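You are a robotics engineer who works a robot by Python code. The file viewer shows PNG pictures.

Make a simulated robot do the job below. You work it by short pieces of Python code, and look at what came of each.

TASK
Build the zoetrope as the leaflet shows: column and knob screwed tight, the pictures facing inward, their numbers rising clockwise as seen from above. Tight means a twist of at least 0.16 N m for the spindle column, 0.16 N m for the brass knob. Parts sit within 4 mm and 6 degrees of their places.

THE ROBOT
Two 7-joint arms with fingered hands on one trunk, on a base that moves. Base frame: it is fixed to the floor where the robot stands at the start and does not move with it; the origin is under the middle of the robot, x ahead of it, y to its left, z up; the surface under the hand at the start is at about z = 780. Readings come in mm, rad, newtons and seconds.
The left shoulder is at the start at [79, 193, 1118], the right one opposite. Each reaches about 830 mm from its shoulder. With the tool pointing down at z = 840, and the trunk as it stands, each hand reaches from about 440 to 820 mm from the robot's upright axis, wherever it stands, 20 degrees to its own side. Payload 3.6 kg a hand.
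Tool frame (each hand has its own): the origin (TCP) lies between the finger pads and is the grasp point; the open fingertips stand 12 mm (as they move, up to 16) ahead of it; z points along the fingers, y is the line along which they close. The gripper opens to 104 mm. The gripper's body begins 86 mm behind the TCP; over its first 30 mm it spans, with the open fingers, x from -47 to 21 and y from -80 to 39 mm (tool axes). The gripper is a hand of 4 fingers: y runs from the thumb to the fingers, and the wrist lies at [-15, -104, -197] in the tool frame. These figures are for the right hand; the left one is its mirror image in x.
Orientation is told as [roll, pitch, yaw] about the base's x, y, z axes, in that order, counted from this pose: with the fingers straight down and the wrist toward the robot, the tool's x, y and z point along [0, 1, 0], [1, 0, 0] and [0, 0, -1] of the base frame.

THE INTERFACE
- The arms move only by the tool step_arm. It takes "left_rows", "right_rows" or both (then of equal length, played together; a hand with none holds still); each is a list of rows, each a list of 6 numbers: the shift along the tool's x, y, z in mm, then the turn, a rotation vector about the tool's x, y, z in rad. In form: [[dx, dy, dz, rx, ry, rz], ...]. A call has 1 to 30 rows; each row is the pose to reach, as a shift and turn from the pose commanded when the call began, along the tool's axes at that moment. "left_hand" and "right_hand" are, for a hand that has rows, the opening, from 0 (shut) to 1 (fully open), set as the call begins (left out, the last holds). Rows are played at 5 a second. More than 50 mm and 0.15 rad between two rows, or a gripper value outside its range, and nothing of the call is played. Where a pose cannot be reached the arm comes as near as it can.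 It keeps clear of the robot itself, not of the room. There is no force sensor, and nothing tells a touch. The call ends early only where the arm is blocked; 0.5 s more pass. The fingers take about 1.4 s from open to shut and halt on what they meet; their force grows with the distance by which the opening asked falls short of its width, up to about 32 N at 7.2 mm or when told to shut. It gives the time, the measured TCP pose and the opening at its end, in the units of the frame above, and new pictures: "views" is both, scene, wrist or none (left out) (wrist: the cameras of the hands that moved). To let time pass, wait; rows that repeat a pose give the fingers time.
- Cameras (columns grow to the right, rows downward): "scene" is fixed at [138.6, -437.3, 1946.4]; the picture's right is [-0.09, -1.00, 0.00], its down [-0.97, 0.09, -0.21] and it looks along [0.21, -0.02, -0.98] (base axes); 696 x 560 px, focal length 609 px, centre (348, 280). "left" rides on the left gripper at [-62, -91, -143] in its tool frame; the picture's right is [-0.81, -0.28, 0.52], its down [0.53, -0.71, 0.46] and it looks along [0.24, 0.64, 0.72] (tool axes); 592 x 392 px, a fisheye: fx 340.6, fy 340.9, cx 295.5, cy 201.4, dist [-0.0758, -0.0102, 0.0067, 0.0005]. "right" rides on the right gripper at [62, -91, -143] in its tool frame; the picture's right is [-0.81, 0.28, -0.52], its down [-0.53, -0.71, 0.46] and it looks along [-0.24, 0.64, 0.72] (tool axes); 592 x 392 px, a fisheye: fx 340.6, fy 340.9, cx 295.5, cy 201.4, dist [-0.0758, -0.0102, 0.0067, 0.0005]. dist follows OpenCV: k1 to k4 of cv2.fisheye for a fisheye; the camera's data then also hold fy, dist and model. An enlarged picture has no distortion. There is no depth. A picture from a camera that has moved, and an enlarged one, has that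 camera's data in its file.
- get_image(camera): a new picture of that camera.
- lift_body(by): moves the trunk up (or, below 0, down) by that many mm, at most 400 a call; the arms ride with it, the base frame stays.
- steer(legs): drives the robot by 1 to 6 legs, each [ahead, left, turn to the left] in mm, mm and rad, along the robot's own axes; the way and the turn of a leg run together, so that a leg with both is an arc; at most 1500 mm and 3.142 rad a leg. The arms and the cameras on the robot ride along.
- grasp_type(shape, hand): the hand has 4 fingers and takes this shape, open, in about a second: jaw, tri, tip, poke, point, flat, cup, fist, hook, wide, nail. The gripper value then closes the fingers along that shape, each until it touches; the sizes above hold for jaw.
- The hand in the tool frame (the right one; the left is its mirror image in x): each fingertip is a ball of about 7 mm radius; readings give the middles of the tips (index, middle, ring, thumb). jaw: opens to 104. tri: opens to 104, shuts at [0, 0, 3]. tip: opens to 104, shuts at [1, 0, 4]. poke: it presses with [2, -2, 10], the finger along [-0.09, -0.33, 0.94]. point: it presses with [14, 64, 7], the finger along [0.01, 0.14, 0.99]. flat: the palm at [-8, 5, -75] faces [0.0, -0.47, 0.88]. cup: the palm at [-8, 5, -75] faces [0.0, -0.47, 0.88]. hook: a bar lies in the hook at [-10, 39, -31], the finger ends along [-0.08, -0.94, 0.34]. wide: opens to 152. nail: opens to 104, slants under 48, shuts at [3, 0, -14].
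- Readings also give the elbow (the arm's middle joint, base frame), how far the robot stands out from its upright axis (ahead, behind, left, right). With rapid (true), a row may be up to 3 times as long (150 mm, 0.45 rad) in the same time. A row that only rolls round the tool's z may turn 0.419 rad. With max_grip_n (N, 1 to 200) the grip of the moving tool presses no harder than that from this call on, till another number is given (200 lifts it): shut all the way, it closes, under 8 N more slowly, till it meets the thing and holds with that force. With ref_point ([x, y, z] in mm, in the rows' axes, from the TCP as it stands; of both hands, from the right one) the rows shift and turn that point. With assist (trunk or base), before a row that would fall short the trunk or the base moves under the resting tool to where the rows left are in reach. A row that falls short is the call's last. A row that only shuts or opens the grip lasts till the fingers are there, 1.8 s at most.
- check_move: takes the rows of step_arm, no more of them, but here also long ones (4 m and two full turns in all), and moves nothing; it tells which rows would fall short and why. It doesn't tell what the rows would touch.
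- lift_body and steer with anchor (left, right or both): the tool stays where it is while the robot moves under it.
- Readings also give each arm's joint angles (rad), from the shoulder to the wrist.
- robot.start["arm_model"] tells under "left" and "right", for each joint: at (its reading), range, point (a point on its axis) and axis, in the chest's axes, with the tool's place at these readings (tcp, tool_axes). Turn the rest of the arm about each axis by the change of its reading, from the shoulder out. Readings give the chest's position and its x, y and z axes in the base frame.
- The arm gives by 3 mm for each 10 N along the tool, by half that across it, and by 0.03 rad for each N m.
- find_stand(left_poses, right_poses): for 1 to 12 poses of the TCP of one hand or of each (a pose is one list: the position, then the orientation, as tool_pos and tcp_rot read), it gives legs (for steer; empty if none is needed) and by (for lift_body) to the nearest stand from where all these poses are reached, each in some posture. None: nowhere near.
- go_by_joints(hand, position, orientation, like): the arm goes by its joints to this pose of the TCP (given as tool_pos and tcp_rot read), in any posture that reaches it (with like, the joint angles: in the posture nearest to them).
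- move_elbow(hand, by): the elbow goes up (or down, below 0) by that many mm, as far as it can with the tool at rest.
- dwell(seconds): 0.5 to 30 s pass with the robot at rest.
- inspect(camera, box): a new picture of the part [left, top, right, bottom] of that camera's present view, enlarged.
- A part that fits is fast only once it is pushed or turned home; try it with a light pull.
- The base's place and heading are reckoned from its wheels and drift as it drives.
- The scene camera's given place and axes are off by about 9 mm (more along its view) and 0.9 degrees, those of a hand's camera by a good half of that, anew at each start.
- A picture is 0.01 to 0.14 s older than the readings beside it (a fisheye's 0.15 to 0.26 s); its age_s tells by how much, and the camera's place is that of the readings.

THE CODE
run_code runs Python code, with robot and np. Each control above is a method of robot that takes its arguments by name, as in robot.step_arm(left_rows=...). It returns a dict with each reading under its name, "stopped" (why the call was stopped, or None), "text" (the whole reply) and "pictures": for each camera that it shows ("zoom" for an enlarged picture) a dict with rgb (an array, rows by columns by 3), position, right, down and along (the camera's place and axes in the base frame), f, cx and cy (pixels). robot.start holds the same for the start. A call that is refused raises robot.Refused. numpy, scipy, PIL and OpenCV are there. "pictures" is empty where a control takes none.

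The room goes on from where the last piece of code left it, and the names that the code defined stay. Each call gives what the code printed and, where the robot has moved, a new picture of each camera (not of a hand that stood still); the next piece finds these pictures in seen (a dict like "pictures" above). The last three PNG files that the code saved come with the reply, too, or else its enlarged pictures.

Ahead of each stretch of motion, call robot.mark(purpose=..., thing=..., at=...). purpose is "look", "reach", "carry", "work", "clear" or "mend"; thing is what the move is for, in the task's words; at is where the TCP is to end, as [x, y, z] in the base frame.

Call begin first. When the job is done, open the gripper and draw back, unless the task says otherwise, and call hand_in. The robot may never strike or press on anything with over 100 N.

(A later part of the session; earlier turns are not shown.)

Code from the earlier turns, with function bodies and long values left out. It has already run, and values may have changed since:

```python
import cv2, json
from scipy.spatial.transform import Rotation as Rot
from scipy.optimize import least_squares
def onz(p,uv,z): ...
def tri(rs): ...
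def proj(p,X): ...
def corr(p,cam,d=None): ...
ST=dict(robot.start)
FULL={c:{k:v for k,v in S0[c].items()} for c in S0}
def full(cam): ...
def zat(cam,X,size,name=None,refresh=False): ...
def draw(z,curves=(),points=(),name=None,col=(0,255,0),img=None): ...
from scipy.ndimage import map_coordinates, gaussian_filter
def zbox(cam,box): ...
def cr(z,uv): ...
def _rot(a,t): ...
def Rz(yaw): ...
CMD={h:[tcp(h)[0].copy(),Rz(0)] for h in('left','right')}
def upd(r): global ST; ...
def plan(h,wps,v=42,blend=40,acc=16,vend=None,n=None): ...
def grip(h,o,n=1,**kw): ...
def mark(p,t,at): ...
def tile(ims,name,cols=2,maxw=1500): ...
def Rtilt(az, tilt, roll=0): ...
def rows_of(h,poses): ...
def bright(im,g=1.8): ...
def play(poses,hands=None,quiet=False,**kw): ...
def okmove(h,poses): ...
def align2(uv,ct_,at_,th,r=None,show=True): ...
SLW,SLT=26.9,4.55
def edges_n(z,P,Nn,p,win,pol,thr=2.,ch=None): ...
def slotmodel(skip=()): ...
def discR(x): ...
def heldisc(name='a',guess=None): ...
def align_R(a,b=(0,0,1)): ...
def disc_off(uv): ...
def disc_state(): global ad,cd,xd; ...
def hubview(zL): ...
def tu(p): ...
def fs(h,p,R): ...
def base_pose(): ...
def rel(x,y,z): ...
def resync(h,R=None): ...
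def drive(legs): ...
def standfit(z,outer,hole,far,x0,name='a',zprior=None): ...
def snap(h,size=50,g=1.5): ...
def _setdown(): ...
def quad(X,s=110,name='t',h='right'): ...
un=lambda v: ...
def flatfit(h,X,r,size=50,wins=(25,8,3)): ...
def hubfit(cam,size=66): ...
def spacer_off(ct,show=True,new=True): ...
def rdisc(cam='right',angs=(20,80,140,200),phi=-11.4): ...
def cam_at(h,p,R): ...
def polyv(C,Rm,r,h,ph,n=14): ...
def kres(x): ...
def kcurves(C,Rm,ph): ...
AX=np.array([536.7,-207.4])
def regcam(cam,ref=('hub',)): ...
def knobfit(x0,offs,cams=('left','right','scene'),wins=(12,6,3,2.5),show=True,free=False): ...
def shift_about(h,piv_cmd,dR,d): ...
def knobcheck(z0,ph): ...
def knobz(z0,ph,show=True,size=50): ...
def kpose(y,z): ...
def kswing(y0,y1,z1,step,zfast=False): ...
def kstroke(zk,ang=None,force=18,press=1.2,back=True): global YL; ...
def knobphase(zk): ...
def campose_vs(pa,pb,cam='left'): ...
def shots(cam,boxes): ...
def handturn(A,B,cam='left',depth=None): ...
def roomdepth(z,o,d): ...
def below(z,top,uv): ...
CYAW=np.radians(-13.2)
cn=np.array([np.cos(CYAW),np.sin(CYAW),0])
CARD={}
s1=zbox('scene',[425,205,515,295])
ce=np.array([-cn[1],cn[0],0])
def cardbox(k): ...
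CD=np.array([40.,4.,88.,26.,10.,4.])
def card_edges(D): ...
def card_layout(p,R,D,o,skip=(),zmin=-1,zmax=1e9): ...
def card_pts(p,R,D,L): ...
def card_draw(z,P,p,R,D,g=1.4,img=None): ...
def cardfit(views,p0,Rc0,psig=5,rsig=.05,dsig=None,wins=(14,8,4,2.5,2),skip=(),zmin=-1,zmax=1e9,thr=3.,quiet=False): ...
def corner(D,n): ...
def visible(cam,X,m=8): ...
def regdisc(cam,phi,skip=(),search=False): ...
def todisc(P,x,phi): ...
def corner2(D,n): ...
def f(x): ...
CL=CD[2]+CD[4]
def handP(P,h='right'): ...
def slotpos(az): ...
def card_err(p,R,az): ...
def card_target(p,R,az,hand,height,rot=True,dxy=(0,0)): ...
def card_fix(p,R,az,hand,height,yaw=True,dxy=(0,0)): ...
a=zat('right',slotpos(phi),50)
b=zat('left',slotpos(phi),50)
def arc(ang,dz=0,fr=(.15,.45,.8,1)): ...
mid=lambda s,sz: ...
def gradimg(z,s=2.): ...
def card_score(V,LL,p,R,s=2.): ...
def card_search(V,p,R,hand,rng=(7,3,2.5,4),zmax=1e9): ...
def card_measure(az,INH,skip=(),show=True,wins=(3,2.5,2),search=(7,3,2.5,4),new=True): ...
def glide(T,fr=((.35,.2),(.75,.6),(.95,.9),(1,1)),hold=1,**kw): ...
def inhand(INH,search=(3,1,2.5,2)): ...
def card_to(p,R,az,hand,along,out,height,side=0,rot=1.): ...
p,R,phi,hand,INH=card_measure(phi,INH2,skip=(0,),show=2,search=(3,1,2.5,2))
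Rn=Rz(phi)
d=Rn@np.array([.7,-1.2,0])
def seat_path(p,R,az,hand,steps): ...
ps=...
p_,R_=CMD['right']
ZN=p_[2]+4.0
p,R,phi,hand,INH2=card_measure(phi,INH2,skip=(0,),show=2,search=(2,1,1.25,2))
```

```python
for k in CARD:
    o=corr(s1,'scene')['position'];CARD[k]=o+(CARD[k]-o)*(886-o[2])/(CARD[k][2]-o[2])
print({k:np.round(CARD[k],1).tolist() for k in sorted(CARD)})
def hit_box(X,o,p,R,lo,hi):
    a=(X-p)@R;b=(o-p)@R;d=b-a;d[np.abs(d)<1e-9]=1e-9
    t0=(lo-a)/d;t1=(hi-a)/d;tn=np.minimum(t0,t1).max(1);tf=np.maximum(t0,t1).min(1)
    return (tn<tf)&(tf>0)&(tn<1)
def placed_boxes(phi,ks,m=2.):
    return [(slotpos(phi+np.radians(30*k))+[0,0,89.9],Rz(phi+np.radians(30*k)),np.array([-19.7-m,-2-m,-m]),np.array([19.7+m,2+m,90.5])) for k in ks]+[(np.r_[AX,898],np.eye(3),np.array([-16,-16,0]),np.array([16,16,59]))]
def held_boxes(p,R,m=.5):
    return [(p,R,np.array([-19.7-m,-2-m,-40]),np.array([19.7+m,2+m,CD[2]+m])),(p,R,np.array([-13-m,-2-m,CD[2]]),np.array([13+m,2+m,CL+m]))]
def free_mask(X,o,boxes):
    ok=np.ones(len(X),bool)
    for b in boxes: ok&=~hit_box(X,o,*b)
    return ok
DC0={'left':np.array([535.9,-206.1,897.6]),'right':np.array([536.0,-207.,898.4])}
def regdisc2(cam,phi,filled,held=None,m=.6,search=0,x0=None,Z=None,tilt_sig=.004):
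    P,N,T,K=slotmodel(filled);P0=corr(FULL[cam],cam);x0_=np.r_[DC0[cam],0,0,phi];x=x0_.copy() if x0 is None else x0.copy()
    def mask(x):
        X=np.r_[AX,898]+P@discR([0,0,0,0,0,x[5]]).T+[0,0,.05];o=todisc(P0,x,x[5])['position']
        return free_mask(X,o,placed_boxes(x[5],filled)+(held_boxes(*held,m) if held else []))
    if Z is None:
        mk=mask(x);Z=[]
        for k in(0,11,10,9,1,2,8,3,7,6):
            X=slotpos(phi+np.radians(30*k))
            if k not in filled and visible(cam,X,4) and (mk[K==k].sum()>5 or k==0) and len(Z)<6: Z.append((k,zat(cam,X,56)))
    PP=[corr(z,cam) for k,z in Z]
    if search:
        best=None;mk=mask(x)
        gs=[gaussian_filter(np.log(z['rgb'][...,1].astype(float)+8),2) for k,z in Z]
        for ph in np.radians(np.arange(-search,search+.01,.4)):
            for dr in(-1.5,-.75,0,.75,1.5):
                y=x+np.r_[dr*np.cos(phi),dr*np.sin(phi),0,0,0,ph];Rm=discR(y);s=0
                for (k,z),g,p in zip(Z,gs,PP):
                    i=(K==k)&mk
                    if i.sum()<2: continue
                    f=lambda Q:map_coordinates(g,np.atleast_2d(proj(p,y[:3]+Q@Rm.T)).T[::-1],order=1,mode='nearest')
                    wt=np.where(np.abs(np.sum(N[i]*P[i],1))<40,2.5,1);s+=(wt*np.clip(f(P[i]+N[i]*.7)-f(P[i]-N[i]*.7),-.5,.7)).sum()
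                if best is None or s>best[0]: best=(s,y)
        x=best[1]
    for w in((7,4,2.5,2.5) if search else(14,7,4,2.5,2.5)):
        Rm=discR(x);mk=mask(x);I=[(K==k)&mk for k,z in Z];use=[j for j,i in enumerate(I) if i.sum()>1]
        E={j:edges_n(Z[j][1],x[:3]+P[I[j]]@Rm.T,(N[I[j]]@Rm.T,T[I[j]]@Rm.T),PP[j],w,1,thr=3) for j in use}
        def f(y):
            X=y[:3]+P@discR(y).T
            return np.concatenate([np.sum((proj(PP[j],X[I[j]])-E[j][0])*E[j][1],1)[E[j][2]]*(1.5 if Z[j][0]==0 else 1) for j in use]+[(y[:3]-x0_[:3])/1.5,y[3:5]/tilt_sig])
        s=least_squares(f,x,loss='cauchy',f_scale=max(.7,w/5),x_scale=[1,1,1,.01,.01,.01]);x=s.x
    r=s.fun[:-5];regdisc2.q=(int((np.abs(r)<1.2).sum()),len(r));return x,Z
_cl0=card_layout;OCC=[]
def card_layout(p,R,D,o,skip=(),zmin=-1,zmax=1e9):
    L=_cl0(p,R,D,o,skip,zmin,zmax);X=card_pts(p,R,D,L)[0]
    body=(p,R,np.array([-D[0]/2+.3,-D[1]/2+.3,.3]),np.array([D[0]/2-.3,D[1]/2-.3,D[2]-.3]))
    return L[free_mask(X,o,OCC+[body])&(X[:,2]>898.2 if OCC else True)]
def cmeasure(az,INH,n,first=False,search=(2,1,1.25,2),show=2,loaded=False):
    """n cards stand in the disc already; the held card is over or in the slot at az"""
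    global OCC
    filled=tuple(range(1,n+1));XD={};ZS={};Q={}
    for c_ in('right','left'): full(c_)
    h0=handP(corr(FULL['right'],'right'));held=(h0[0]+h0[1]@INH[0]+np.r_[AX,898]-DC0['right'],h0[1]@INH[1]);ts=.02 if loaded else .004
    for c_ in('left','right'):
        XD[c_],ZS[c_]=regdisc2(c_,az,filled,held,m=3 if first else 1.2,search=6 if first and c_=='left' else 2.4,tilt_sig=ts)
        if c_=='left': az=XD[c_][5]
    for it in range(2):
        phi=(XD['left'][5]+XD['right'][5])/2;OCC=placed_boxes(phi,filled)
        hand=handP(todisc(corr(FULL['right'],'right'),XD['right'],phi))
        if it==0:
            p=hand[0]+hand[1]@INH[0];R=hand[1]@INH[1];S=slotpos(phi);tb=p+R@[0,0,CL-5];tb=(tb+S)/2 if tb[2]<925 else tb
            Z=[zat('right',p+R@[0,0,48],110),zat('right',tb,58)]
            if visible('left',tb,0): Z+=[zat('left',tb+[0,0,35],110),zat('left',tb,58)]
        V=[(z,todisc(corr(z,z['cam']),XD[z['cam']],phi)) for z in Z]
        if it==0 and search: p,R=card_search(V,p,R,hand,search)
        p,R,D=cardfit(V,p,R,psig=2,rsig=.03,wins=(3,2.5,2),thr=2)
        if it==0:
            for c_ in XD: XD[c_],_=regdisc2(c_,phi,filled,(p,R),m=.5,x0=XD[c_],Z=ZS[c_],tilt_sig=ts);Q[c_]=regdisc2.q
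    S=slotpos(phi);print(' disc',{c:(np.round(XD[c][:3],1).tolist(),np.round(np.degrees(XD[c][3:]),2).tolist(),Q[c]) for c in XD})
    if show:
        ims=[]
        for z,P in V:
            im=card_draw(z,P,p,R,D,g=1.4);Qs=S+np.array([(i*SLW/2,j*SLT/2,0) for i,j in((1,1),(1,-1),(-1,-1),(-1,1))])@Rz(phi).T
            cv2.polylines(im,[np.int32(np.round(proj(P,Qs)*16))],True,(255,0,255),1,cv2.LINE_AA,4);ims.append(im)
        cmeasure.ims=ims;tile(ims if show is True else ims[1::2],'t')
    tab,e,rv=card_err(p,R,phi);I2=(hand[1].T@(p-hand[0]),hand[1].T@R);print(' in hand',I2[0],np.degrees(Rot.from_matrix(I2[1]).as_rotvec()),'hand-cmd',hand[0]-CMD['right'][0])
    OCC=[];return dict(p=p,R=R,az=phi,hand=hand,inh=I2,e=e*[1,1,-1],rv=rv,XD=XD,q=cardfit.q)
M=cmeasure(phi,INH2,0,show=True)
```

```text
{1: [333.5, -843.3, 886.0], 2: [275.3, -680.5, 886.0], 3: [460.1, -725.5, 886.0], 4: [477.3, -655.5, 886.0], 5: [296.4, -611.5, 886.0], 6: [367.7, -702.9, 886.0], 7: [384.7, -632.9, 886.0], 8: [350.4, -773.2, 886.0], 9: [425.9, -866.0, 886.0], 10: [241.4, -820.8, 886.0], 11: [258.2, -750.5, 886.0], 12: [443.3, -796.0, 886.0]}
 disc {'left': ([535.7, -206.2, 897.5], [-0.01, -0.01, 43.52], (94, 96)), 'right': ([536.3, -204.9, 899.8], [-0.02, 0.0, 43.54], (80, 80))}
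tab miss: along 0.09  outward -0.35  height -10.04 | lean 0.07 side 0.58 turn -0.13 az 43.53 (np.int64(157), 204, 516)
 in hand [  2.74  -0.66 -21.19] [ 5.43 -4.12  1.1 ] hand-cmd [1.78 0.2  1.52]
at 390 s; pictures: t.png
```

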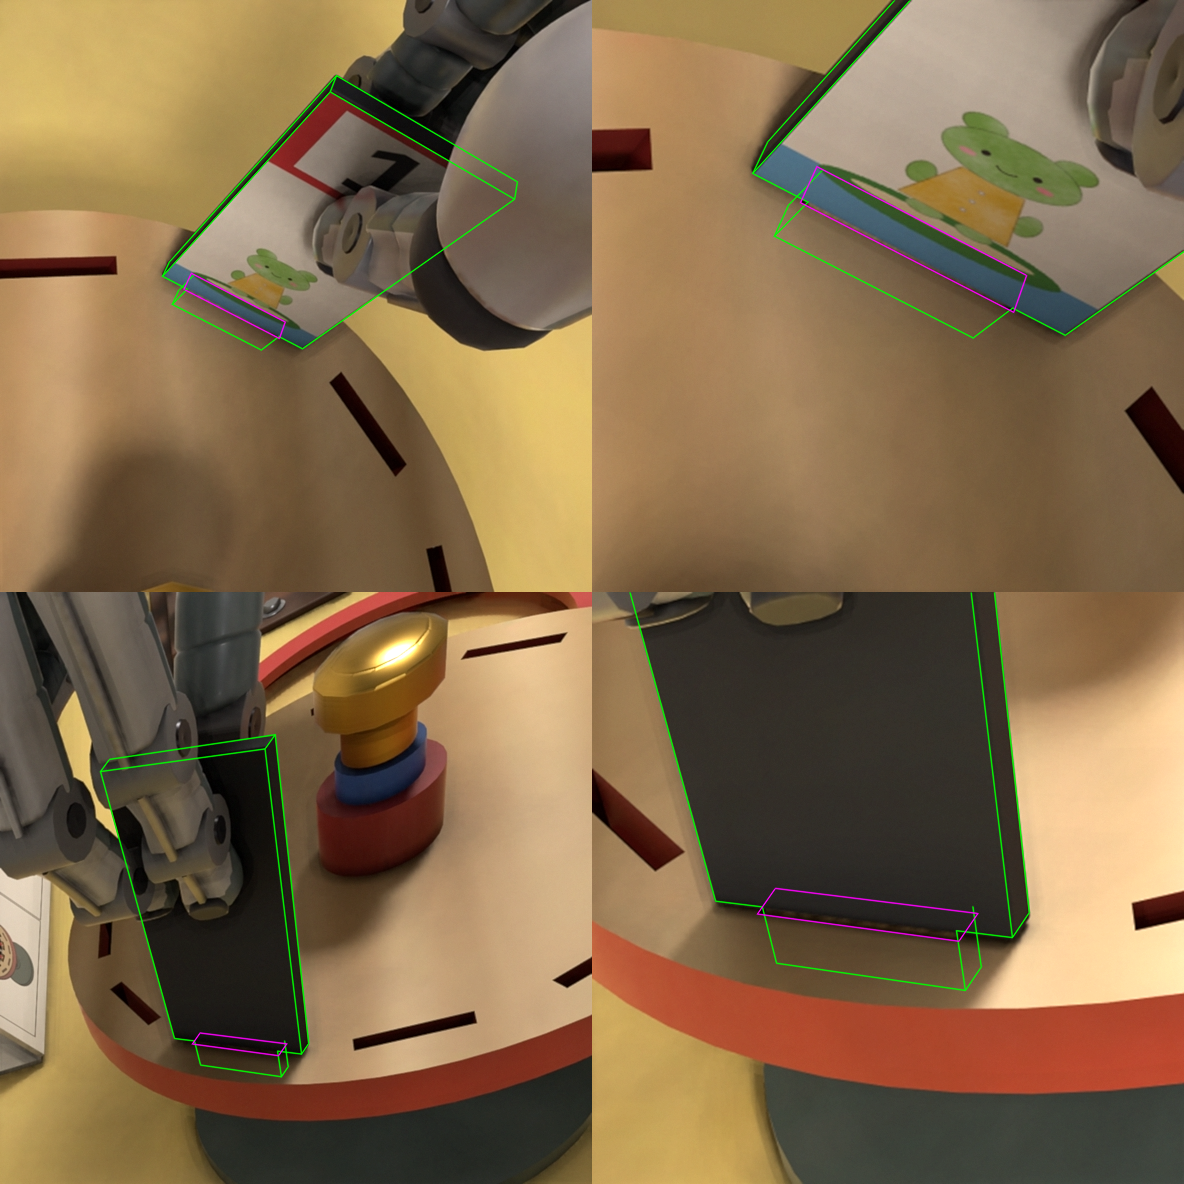

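```python
INH0=(np.array([.5,-.7,-21.3]),_rot((1,0,0),np.radians(5.)))
HC=np.array([1.5,.9,2.6])   # real hand minus command at the working place
def pick_pose(k,lean=0.):
    Rc=Rz(CYAW)@_rot((1,0,0),np.radians(lean));Rh=Rc@INH0[1].T;return CARD[k]-Rh@INH0[0]-[0,0,1.5],Rh
def hover_pose(az,along=-6,height=9,side=5,out=0,inh=None):
    inh=inh or INH0;Rn=Rz(az);Rc=Rn@_rot((0,1,0),np.radians(side));Rh=Rc@inh[1].T
    top=slotpos(az)+[0,0,height]+Rn@[along,out,0]-Rc@[0,0,CL];return top-Rh@inh[0]-HC,Rh
def leave_and_fetch(k,high=False,force=12,lean=0.):
    p_,R_=CMD['right'];pk,Rk=pick_pose(k,lean);up=np.r_[p_[:2],1014]
    mark('clear','card %d'%(k-1),up)
    grip('right',.24,quiet=True)
    mid=up*.62+pk*.38;mid[2]=1030 if high else 1010
    Rm=Rot.from_rotvec(Rot.from_matrix(Rk@R_.T).as_rotvec()*.55).as_matrix()@R_
    ps=plan('right',[(up+[0,0,10],R_),(mid,Rm),(pk+[0,0,78],Rk),(pk,Rk)],v=47,acc=15,blend=[16,60,34],vend=4);assert okmove('right',ps)
    mark('reach','card %d'%k,pk);play({'right':ps})
def grab_and_bring(k,az,high=False,force=12,**hk):
    pk,Rk=CMD['right']
    grip('right',0,max_grip_n=force,quiet=True);print(ST['right_fingertips'])
    ph,Rh=hover_pose(az,**hk);Rn=Rz(az);mark('carry','card %d'%k,ph)
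    if high: wps=[(pk+[0,0,150],Rk),(np.r_[(ph*.6+pk*.4)[:2],1095],Rot.from_rotvec(Rot.from_matrix(Rh@Rk.T).as_rotvec()*.6).as_matrix()@Rk),(np.r_[(ph-Rn[:,0]*4)[:2],1095],Rh),(ph,Rh)];bl=[30,50,22]
    else: wps=[(pk+[0,0,140],Rk),(ph-Rn[:,0]*55+[0,0,22],Rh),(ph,Rh)];bl=[30,25]
    ps=plan('right',wps,v=47,acc=13,blend=bl,vend=3)
    ps=ps+[ps[-1]];assert okmove('right',ps);play({'right':ps});print(ST['right_fingertips'])
p_,R_=CMD['right'];mark('work','card 1',p_-[0,0,2.5])
play({'right':[(p_-[0,0,2],R_),(p_-[0,0,2.5],R_)]},quiet=True)
leave_and_fetch(2)
full('right');a=zat('right',CARD[2]-[0,0,35],120);full('left');b=zat('left',slotpos(np.radians(43.5))+[0,0,45],130)
tile([bright(a['rgb'],1.4),bright(b['rgb'],1.3)],'t')
```

```text
right hand would fall short: row 12 (row 12: joint 4 at its end (1 is at the shoulder); short by 46.0 mm and 0.052 rad; another posture of the arm reaches the last pose; with assist the robot looks for a place from which the rows are in reach)
Traceback (most recent call last):
  File "code201", line 26, in <module>
    leave_and_fetch(2)
    ~~~~~~~~~~~~~~~^^^
  File "code201", line 14, in leave_and_fetch
    ps=plan('right',[(up+[0,0,10],R_),(mid,Rm),(pk+[0,0,78],Rk),(pk,Rk)],v=47,acc=15,blend=[16,60,34],vend=4);assert okmove('right',ps)
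                                                                                                                     ~~~~~~^^^^^^^^^^^^
AssertionError
at 392 s; pictures: scene, right
```

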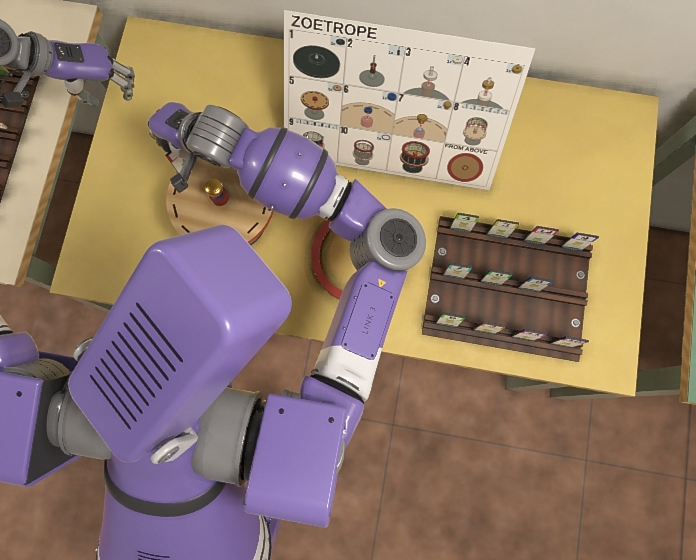

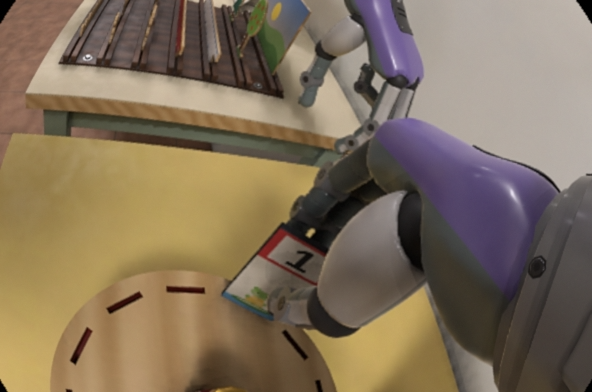

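```python
def slerp(Ra,Rb,s): return Rot.from_rotvec(Rot.from_matrix(Rb@Ra.T).as_rotvec()*s).as_matrix()@Ra
def chk(ps):
    if len(ps)>30: ps=[ps[int(i)] for i in np.linspace(0,len(ps)-1,30)]
    return robot.check_move(right_rows=rows_of('right',ps))['text'].split('\n')[0]
def fetch_path(k,high=False,bow=0,lean=0.):
    p_,R_=CMD['right'];pk,Rk=pick_pose(k,lean);up=np.r_[p_[:2],1024]
    mid=up*.3+pk*.7+cn*bow-ce*bow*.3;mid[2]=1000 if high else 975
    wps=[(up,R_)]+([(np.r_[(up*.72+mid*.28)[:2],1030],slerp(R_,Rk,.25))] if high else [])+[(mid,slerp(R_,Rk,.8)),(pk+[0,0,72],Rk),(pk,Rk)]
    return plan('right',wps,v=47,acc=15,blend=[16]+([40] if high else [])+[70,32],vend=4)
for k in(2,5,11,10):
    for bow in(0,40,80,120):
        ps=fetch_path(k,bow=bow);t=chk(ps)
        if t.startswith('every'): break
    pk,Rk=pick_pose(k)
    print(k,bow,len(ps),t[:90],'|',chk(ps[::2]+[(pk,Rk),(pk+[0,0,60],Rk),(pk+[0,0,125],Rk)])[:150])
```

```text
2 0 20 every row is in reach | every row is in reach
5 40 19 every row is in reach | every row is in reach
11 0 21 every row is in reach | every row is in reach
10 0 23 every row is in reach | every row is in reach
at 392 s; pictures: scene
```

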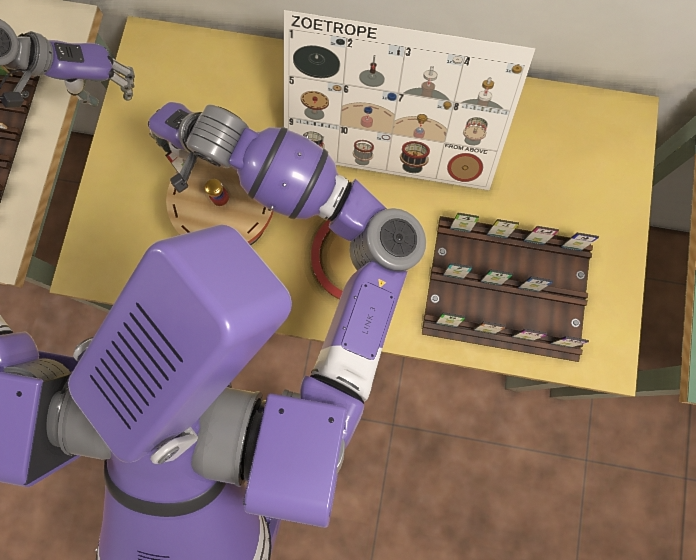

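```python
def fetch(k,high=False,lean=0.):
    b0={2:30,5:70}.get(k,0)
    for bow in(b0,b0+40,b0+80):
        ps=fetch_path(k,high,bow,lean)
        if chk(ps).startswith('every'): break
    else: raise Exception(chk(ps))
    mark('reach','card %d'%k,ps[-1][0]);play({'right':ps})
    full('right');P=corr(FULL['right'],'right');hand=handP(P)
    z=zat('right',CARD[k]-[0,0,40],115);V=[(z,corr(z,'right'))]
    p,R=hand[0]+hand[1]@(INH0[0]-[0,0,0]),Rz(CYAW)
    p=CARD[k].copy();p,R=card_search(V,p,R,hand,(2,1,2.5,2),zmax=88)
    p,R,D=cardfit(V,p,R,psig=1.5,rsig=.02,wins=(3,2.5,2),thr=2,zmax=89.5)
    print('card',k,'in hand',hand[1].T@(p-hand[0]),np.degrees(Rot.from_matrix(hand[1].T@R).as_rotvec()),cardfit.q);fetch.im=card_draw(z,V[0][1],p,R,D)
fetch(2)
full('left');b=zat('left',slotpos(np.radians(43.5))+[0,0,45],130)
tile([fetch.im,bright(b['rgb'],1.3)],'t')
```

```text
right t 396.4 pos [ 275.2 -680.   863.9] rpy [ -0.3  -4.8 -13.2] meas-cmd [-2.5   1.57  0.56] mrad [-3.9  5.3 -0. ] w 24.1
card 2 in hand [  0.48  -0.68 -17.16] [4.84 0.72 0.78] (np.int64(87), 92, 129)
at 396 s; pictures: scene, right, t.png
```

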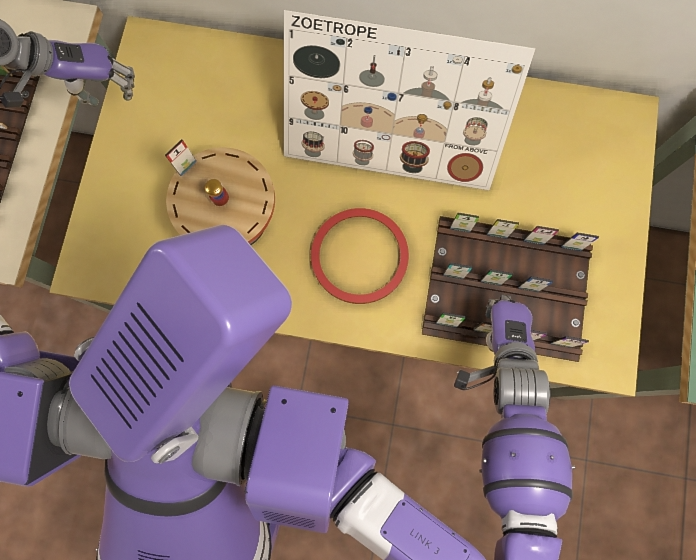

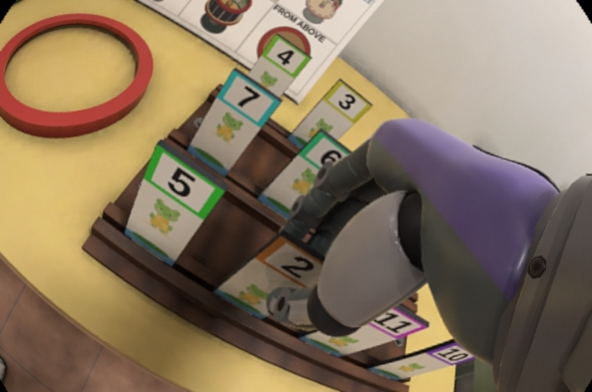

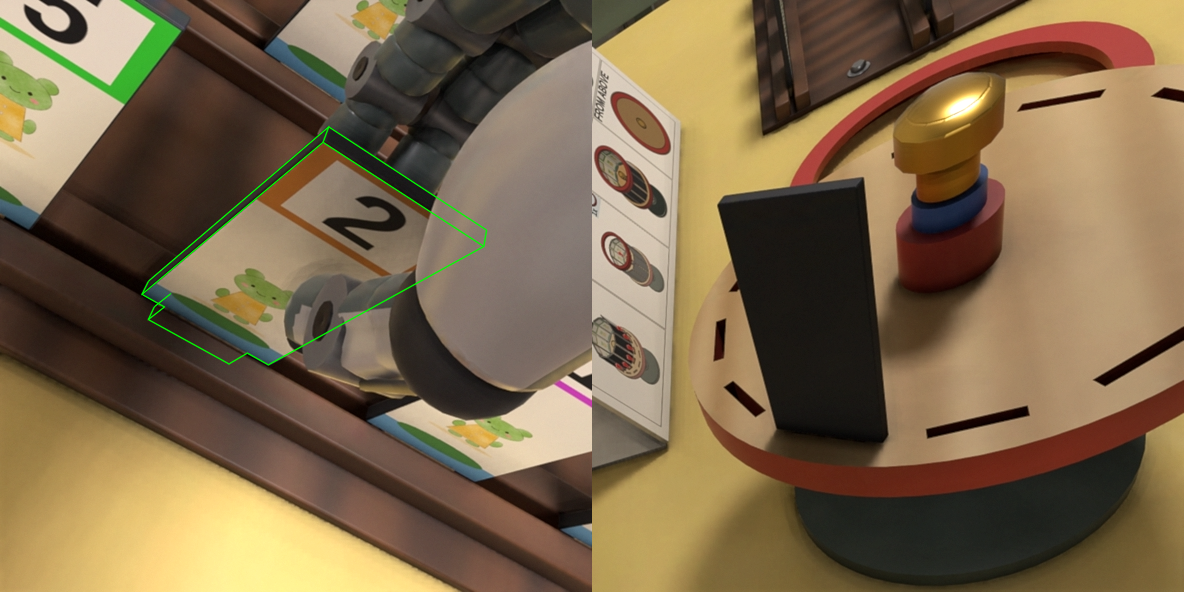

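```python
def bring_path(az,high=False,bow=0,**hk):
    pk,Rk=CMD['right'];ph,Rh=hover_pose(az,**hk);Rn=Rz(az);top=pk+[0,0,136]
    via=[(np.r_[(top*.7+ph*.3+cn*bow-ce*bow*.3)[:2],1040 if high else 1003],slerp(Rk,Rh,.3))] if bow else []
    if high: wps=[(top+[0,0,12],Rk)]+via+[(np.r_[(ph*.62+pk*.38)[:2],1098],slerp(Rk,Rh,.62)),(np.r_[(ph-Rn[:,0]*3)[:2],1100],Rh),(ph,Rh)];bl=[26]+[60]*len(via)+[40,20]
    else: wps=[(top,Rk)]+via+[(ph-Rn[:,0]*55+[0,0,18],Rh),(ph,Rh)];bl=[26]+[60]*len(via)+[25]
    ps=plan('right',wps,v=47,acc=13,blend=bl,vend=3);return ps+[ps[-1]]
def bring(k,az,high=False,force=12,**hk):
    grip('right',0,max_grip_n=force,quiet=True);print(ST['right_fingertips'])
    b0={2:50,5:90}.get(k,0)
    for bow in(b0,b0+40,b0+80):
        ps=bring_path(az,high,bow,**hk)
        if chk(ps).startswith('every'): break
    else: raise Exception(chk(ps))
    mark('carry','card %d'%k,ps[-1][0]);play({'right':ps});print(ST['right_fingertips'])
AZ=np.radians(13.5)
bring(2,AZ,height=11)
M=cmeasure(AZ,INH0,1,first=True,search=(5,3,2.5,4),show=True)
```

```text
[[8.8, 5.0, 4.0], [-9.4, 6.4, 3.3], [-25.0, -6.7, -60.9], [-0.2, -8.2, 1.4]]
right t 402.5 pos [ 623.5 -200.6  985.7] rpy [ 4.9 -4.9 12.7] meas-cmd [0.77 0.47 0.4 ] mrad [-1.8  0.6 -6.1] w 0.0
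[[9.0, 2.0, 3.5], [-9.6, 2.6, 1.4], [-24.6, -4.3, -66.4], [-0.3, -4.7, 1.0]]
 disc {'left': ([535.7, -206.1, 897.6], [0.04, -0.02, 13.45], (75, 75)), 'right': ([535.3, -206.8, 898.7], [0.02, -0.05, 13.45], (63, 63))}
tab miss: along -0.80  outward -2.57  height 4.80 | lean 2.98 side 6.52 turn -5.92 az 13.45 (np.int64(52), 75, 608)
 in hand [  2.81   0.7  -13.88] [ 7.87  2.17 -5.55] hand-cmd [2.62 0.89 3.05]
at 403 s; pictures: scene, right, t.png
```

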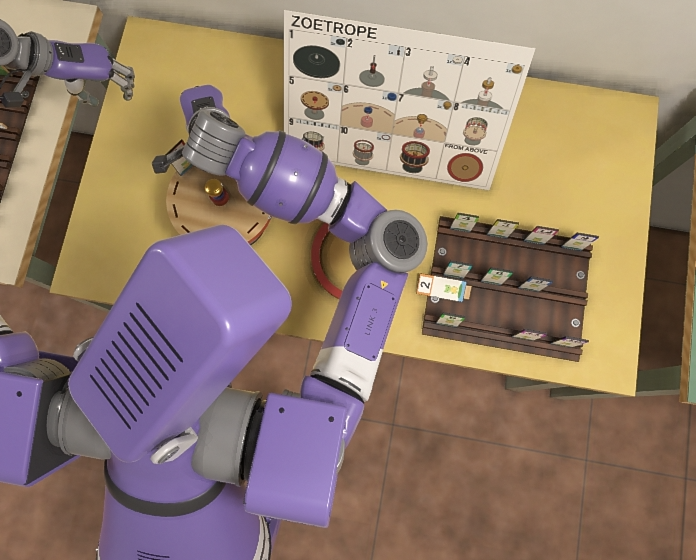

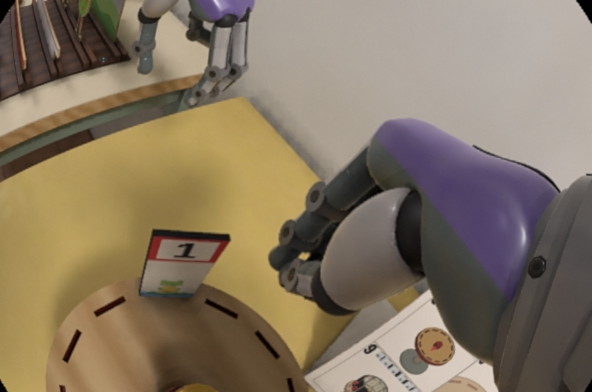

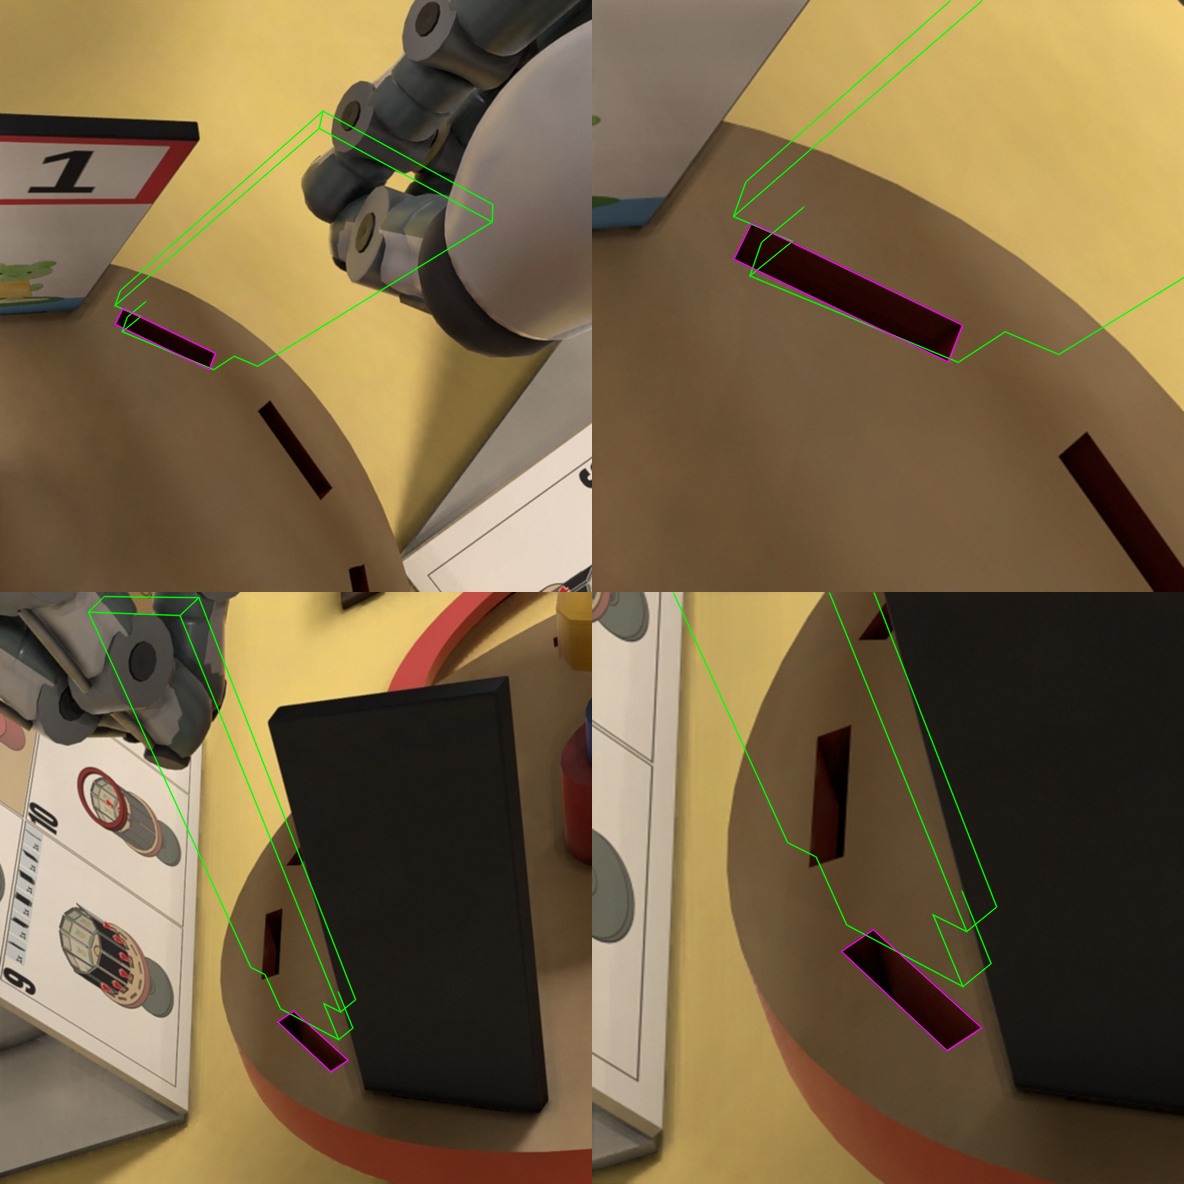

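```python
full('scene');s1=zbox('scene',[405,240,505,335]);s1['cam']='scene';s2=zbox('scene',[405,265,475,315]);s2['cam']='scene'
P=corr(s1,'scene')
im=draw(s1,[np.array([CARD[k]+ce*i*19.7+cn*j*2 for i,j in((1,1),(1,-1),(-1,-1),(-1,1),(1,1))]) for k in(7,6,5,2)])
full('left');l1=zat('left',np.array([345,-610,800.]),200)
tile([im,s2['rgb'],bright(l1['rgb'],1.4)],'t')
sv=CMD['right'];CMD['right']=list(pick_pose(2));ps=bring_path(AZ,False,50,height=11);CMD['right']=sv
for q,Rq in ps[:12]: print(np.round(q),np.round(q+Rq@(INH0[0]+INH0[1]@[0,0,CL])))
```

```text
[ 278. -682.  873.] [ 275. -681.  794.]
[ 278. -682.  895.] [ 275. -681.  816.]
[ 278. -682.  930.] [ 275. -681.  851.]
[ 278. -682.  977.] [ 275. -680.  897.]
[ 296. -667. 1000.] [ 294. -666.  921.]
[ 332. -638. 1001.] [ 330. -636.  921.]
[ 369. -609. 1002.] [ 366. -607.  922.]
[ 404. -580. 1002.] [ 401. -577.  923.]
[ 435. -547. 1003.] [ 433. -544.  924.]
[ 463. -510. 1003.] [ 460. -506.  924.]
[ 489. -471. 1003.] [ 486. -467.  924.]
[ 515. -433. 1003.] [ 512. -429.  924.]
at 403 s; pictures: t.png
```

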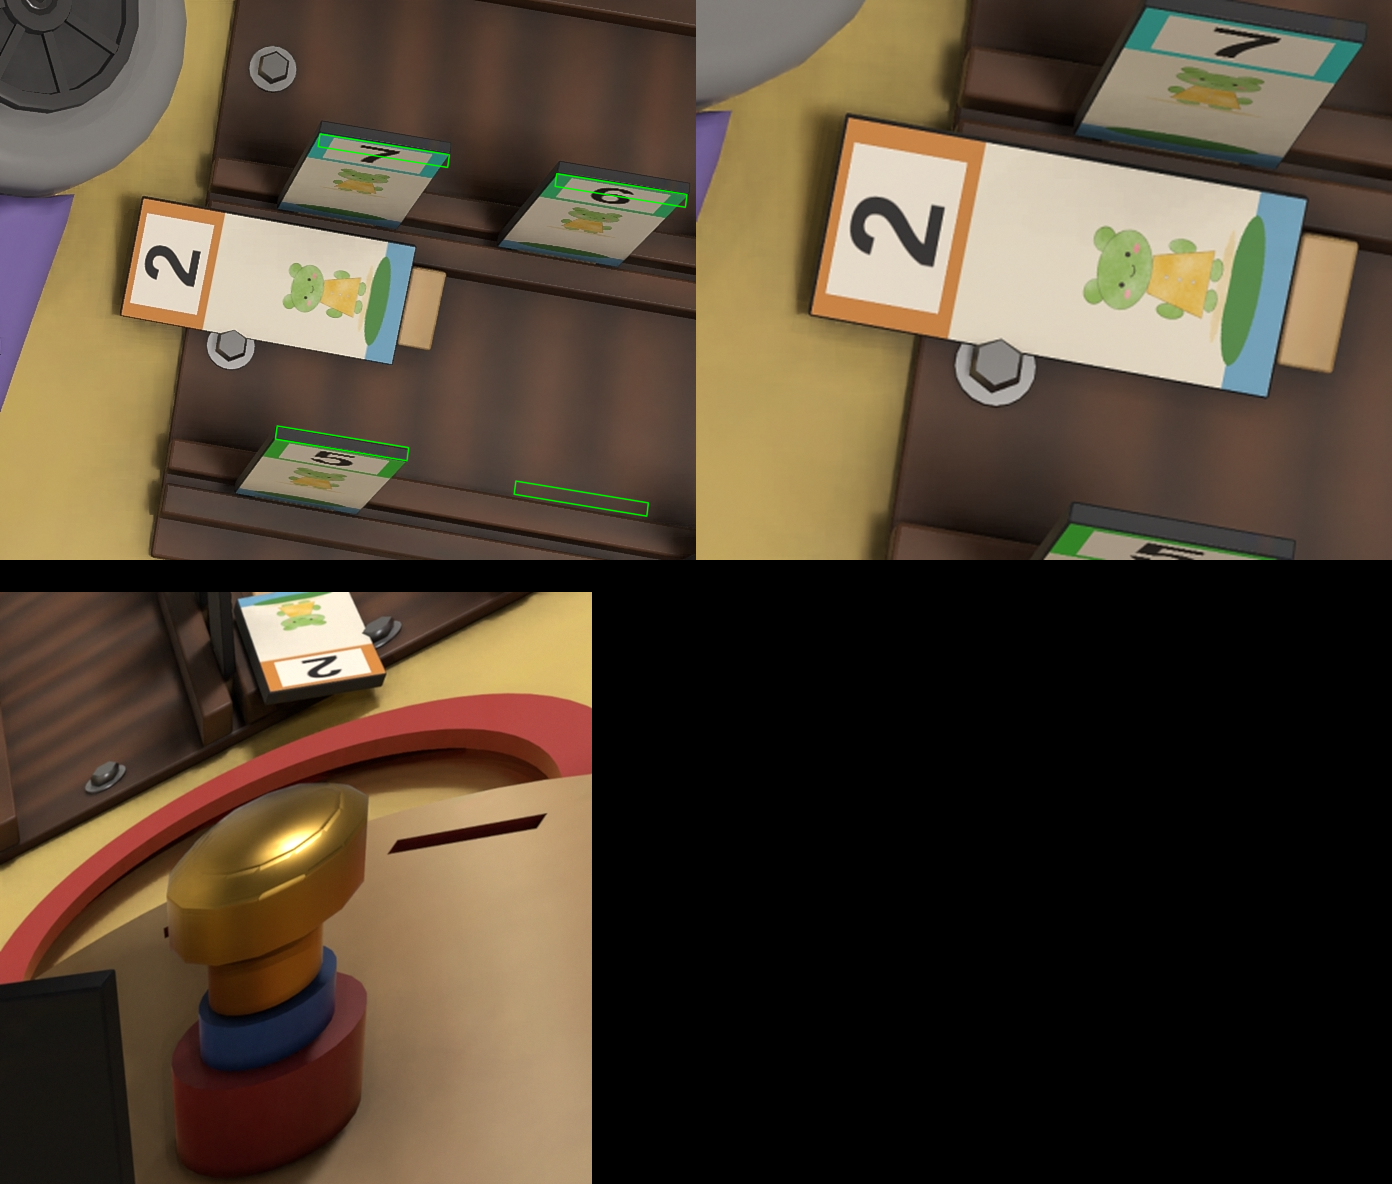

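```python
l2=zat('left',np.array([350,-585,795.]),80);s2=zbox('scene',[410,268,470,308]);s2['cam']='scene'
tile([s2['rgb'],bright(l2['rgb'],1.6)],'t')
```

```text
Traceback (most recent call last):
  File "code206", line 1, in <module>
    l2=zat('left',np.array([350,-585,795.]),80);s2=zbox('scene',[410,268,470,308]);s2['cam']='scene'
  File "code7", line 28, in zat
    z=robot.inspect(camera=cam,box=box)['pictures']['zoom'];z['cam']=cam
      ~~~~~~~~~~~~~^^^^^^^^^^^^^^^^^^^^
Refused: -13 is not a number from 0 to 392
at 403 s; pictures: none, as the robot has not moved
```

```python
print(proj(corr(FULL['left'],'left'),np.array([345,-600,795.])),np.round(onz(corr(s1,'scene'),(130,257),793),1))
l1=zat('left',np.array([345,-610,800.]),200);print(l1['rgb'].shape)
Xc,e_=tri([cr(s1,(143,198)),cr(l1,(265,104))]);print(Xc,e_)
l2=zbox('left',[int(v) for v in (lambda u:(u[0]-22,0,u[0]+22,40))(proj(corr(FULL['left'],'left'),Xc+[-18,0,0]))]);l2['cam']='left'
s2=zbox('scene',[410,266,474,310]);s2['cam']='scene'
tile([s2['rgb'],bright(l2['rgb'],1.6)],'t')
```

```text
[471.43 -33.95] [ 375.3 -564.3  793. ]
(592, 592, 3)
[ 392.98 -569.29  800.77] [0.1, 0.1]
at 403 s; pictures: t.png
```

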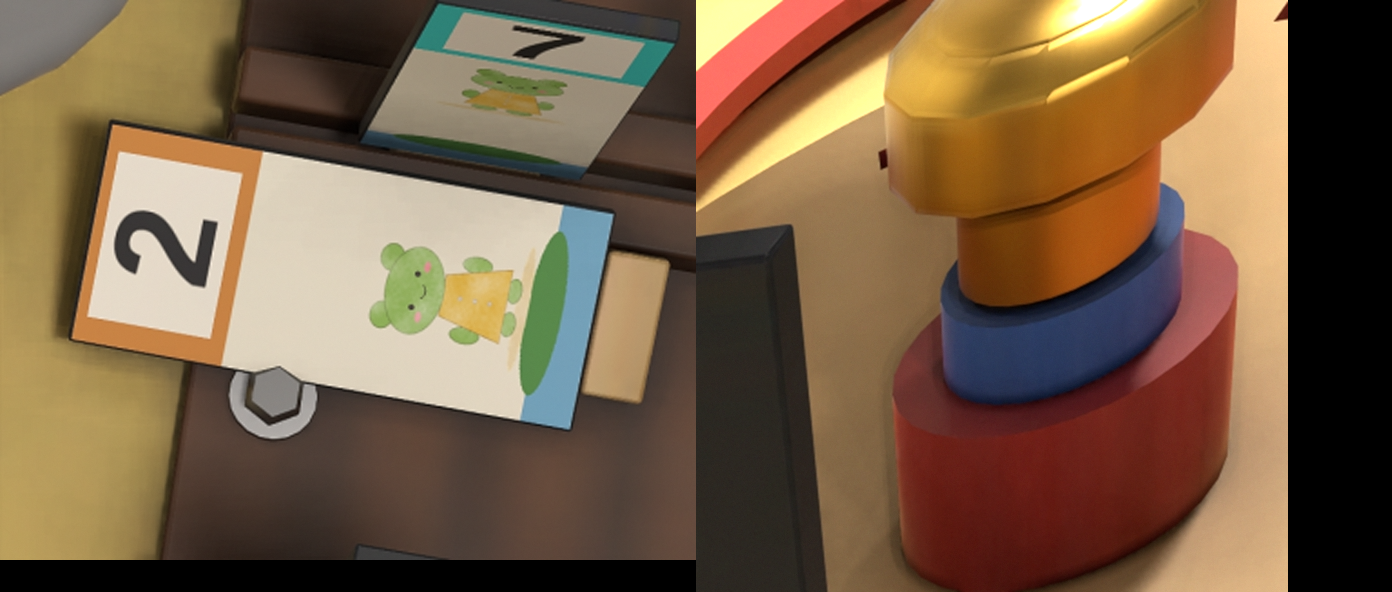

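```python
def cor(n):
    W,T,H=CD[:3];return np.array({'FTL':(W/2,-T/2,0),'FTR':(-W/2,-T/2,0),'FBL':(W/2,-T/2,H),'FBR':(-W/2,-T/2,H),'BTR':(-W/2,T/2,0),'BTL':(W/2,T/2,0)}[n],float)
# seen from the picture side with the number up, tool +x is on the left: that is the edge nearer the robot
cl=[(s2,{'FTR':(109,121),'FTL':(69,339),'FBR':(615,212),'FBL':(571,431)}),(l1,{'FTR':(266,103),'FTL':(385,81),'BTR':(271,112),'BTL':(384,91)})]
Rg=np.array([-cn,[0,0,-1],-ce]).T;print(np.linalg.det(Rg))
f=lambda x:np.concatenate([proj(corr(z,z['cam']),x[:3]+Rg@Rot.from_rotvec(x[3:]).as_matrix()@cor(n))-uv for z,cs in cl for n,uv in cs.items()])
s=least_squares(f,[375,-565,793,0,0,0],loss='soft_l1');FP=s.x[:3];FR=Rg@Rot.from_rotvec(s.x[3:]).as_matrix();print(FP,np.degrees(s.x[3:]),np.round(s.fun,1))
for n in('FTL','FTR','BTL','BTR','FBL','FBR'): print(n,FP+FR@cor(n))
print(FR)
print('rail end top',tri([cr(s2,(236,133)),cr(l1,(240,112))]))
tile([card_draw(z,corr(z,z['cam']),FP,FR,CD,g=1.2) for z in(s2,l1)],'t')
```

```text
1.0
[ 375.5  -564.56  793.89] [ 3.19  1.15 19.08] [-0.3  1.2 -0.1  0.8 -1.3  0.2  0.4  0.1 -0.8 -2.9 -2.7 -3.2 -9.9  1.1 -6.8  0.3]
FTL [ 356.79 -559.84  789.32]
FTR [ 392.99 -568.76  802.23]
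BTL [ 358.01 -560.36  785.55]
BTR [ 394.2  -569.28  798.46]
FBL [ 333.89 -646.14  793.91]
FBR [ 370.09 -655.05  806.82]
[[-0.92  0.3  -0.26]
 [ 0.23 -0.13 -0.97]
 [-0.33 -0.94  0.05]]
rail end top (array([ 392.2 , -592.66,  792.04]), [0.5, 0.5])
at 403 s; pictures: t.png
```

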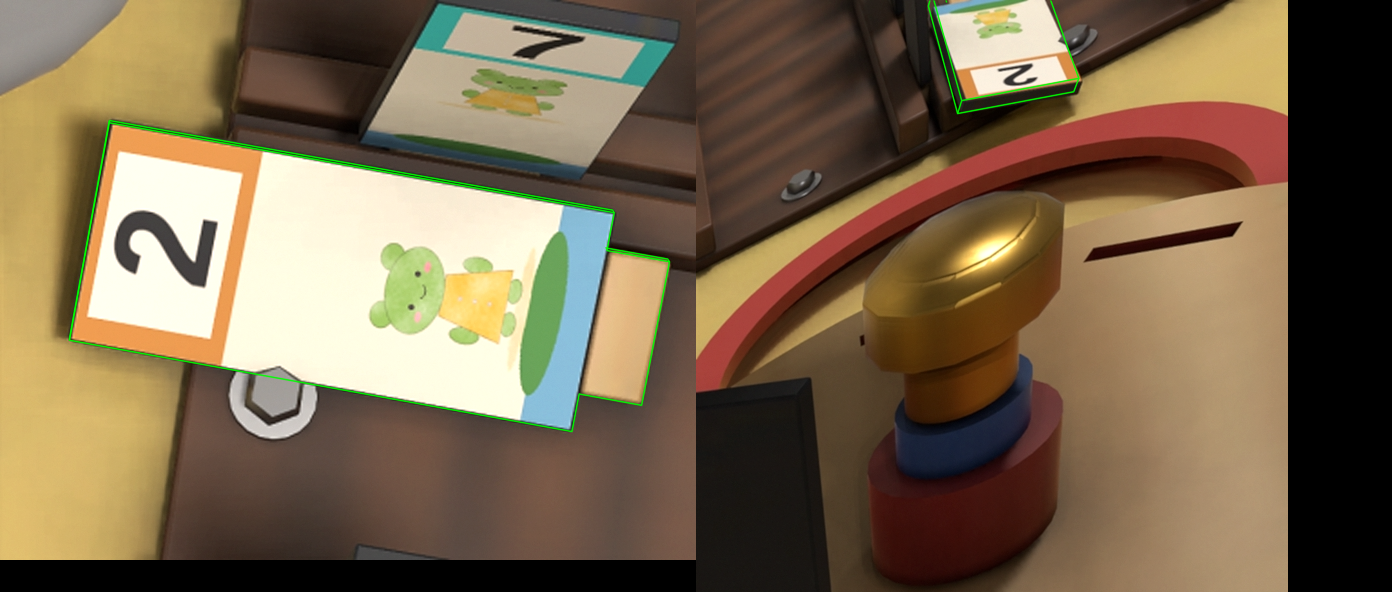

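```python
YP=CYAW+np.pi;RP=Rtilt(YP,np.radians(-14));print(RP)
Cp=FP+FR@[0,0,10];Cp[2]=795.6
pP=Cp-RP@[0,0,3.5]-[0,0,1.5];pH=pP+[0,0,26]
p_,R_=CMD['right'];m1=np.array([545,-330,1020.]);m2=np.array([420,-520,935.])
ps=plan('right',[(m1,Rz(np.radians(62))),(m2,Rtilt(np.radians(148),np.radians(-8))),(pH+[0,0,45],RP),(pH,RP)],v=42,acc=14,blend=[60,50,20],vend=4)
print(len(ps),chk(ps))
# the later poses: laying it on the disc and the level regrip
be=np.radians(243);eb=np.array([np.cos(be),np.sin(be),0])
pD=np.r_[AX,903]+eb*126;RD=Rz(be+np.pi/2);pG=np.r_[AX,900]+eb*115;RG=Rtilt(be-np.pi,np.radians(85))
seq=ps[::3]+[(pP,RP),(pP+[10,60,60],RP),(np.array([430,-440,950.]),Rz(np.radians(90))),(pD+[0,0,40],Rz(np.radians(20))),(pD,RD),(pD+eb*40+[0,0,50],RD),(pG+eb*70+[0,0,25],Rtilt(np.radians(30),np.radians(45))),(pG+eb*45,RG),(pG,RG),(pG+eb*10+[0,0,60],RG),(pG+[30,0,110],Rtilt(np.radians(40),np.radians(40))),hover_pose(AZ)]
print(chk(seq))
```

```text
[[-0.23 -0.94  0.24]
 [-0.97  0.22 -0.06]
 [ 0.   -0.24 -0.97]]
24 every row is in reach
right hand would fall short: row 15, 16, 17, 18, 19 (row 15: joint 4 at its end (1 is at the shoulder); short by 29.0 mm and 1.1 rad; another posture of the arm reaches the last pose; with assist the robot looks for a place from which the rows are in reach)
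at 403 s; pictures: scene
```

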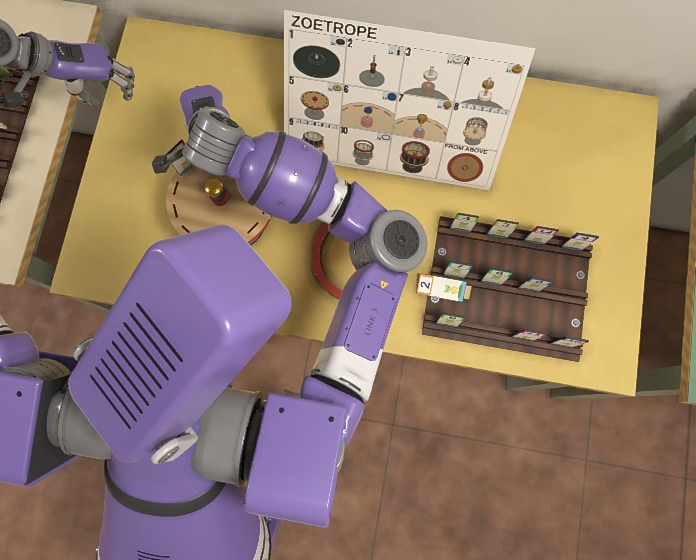

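```python
for bdeg in(230,243,257,275):
    be=np.radians(bdeg);eb=np.array([np.cos(be),np.sin(be),0])
    pD=np.r_[AX,903]+eb*126;RD=Rz(be+np.pi/2);pG=np.r_[AX,900]+eb*115;RG=Rtilt(be,np.radians(-85));ph,Rh=hover_pose(AZ)
    seq=ps[::4]+[(pP,RP),(pP+[10,60,60],RP),(np.array([430,-440,950.]),Rz(np.radians(90))),(pD+[0,0,40],Rz(np.radians(20))),(pD,RD),(pD+eb*20+[0,0,40],RD)]+[(pG+eb*50+[0,0,40*(1-s)],slerp(RD,RG,s)) for s in(.25,.5,.75,1)]+[(pG,RG),(pG+eb*10+[0,0,50],RG)]+[(pG+(ph-pG)*s*.7+[0,0,90],slerp(RG,Rh,s)) for s in(.2,.4,.6,.8)]+[(ph,Rh)]
    print(bdeg,len(seq),chk(seq))
```

```text
230 23 every row is in reach
243 23 every row is in reach
257 23 every row is in reach
275 23 every row is in reach
at 403 s; pictures: scene
```

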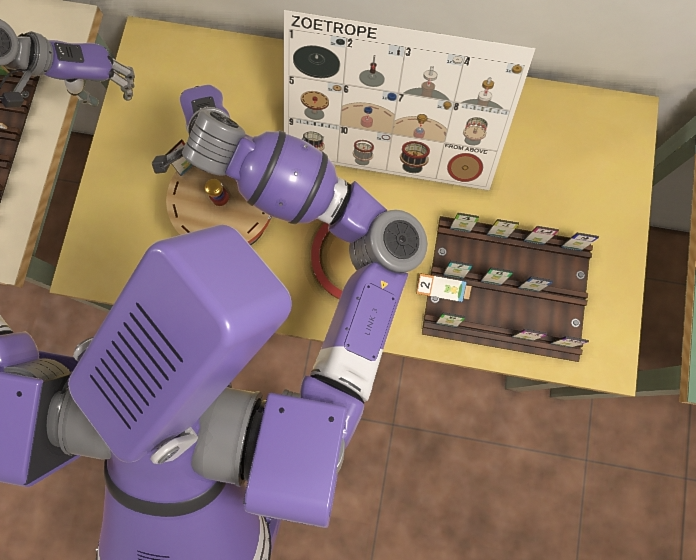

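```python
mark('mend','card 2',pH)
upd(robot.grasp_type(shape='tip',hand='right'))
play({'right':ps},{'right':.48});print(ST['right_fingertips'])
for c_ in('right','left','scene'): full(c_)
hand=handP(corr(FULL['right'],'right'))
zf1=zat('right',FP+FR@[0,0,35],110);zf2=zat('right',FP+FR@[0,0,8],64)
V=[(z,corr(z,'right')) for z in(zf1,zf2)]
tile([card_draw(z,P,FP,FR,CD) for z,P in V],'t');print(hand[0]-CMD['right'][0])
```

```text
right t 408.8 pos [ 371.5 -573.6  822. ] rpy [  0.2  13.9 166.7] meas-cmd [-0.61  0.42 -1.5 ] mrad [-2.5  2.  -2.9] w 49.2
[[-1.2, 31.9, 3.6], [-9.2, -4.5, -46.7], [-25.2, -7.2, -55.0], [0.0, -32.9, 2.6]]
[-3.38 -0.49  1.36]
at 409 s; pictures: scene, right, t.png
```

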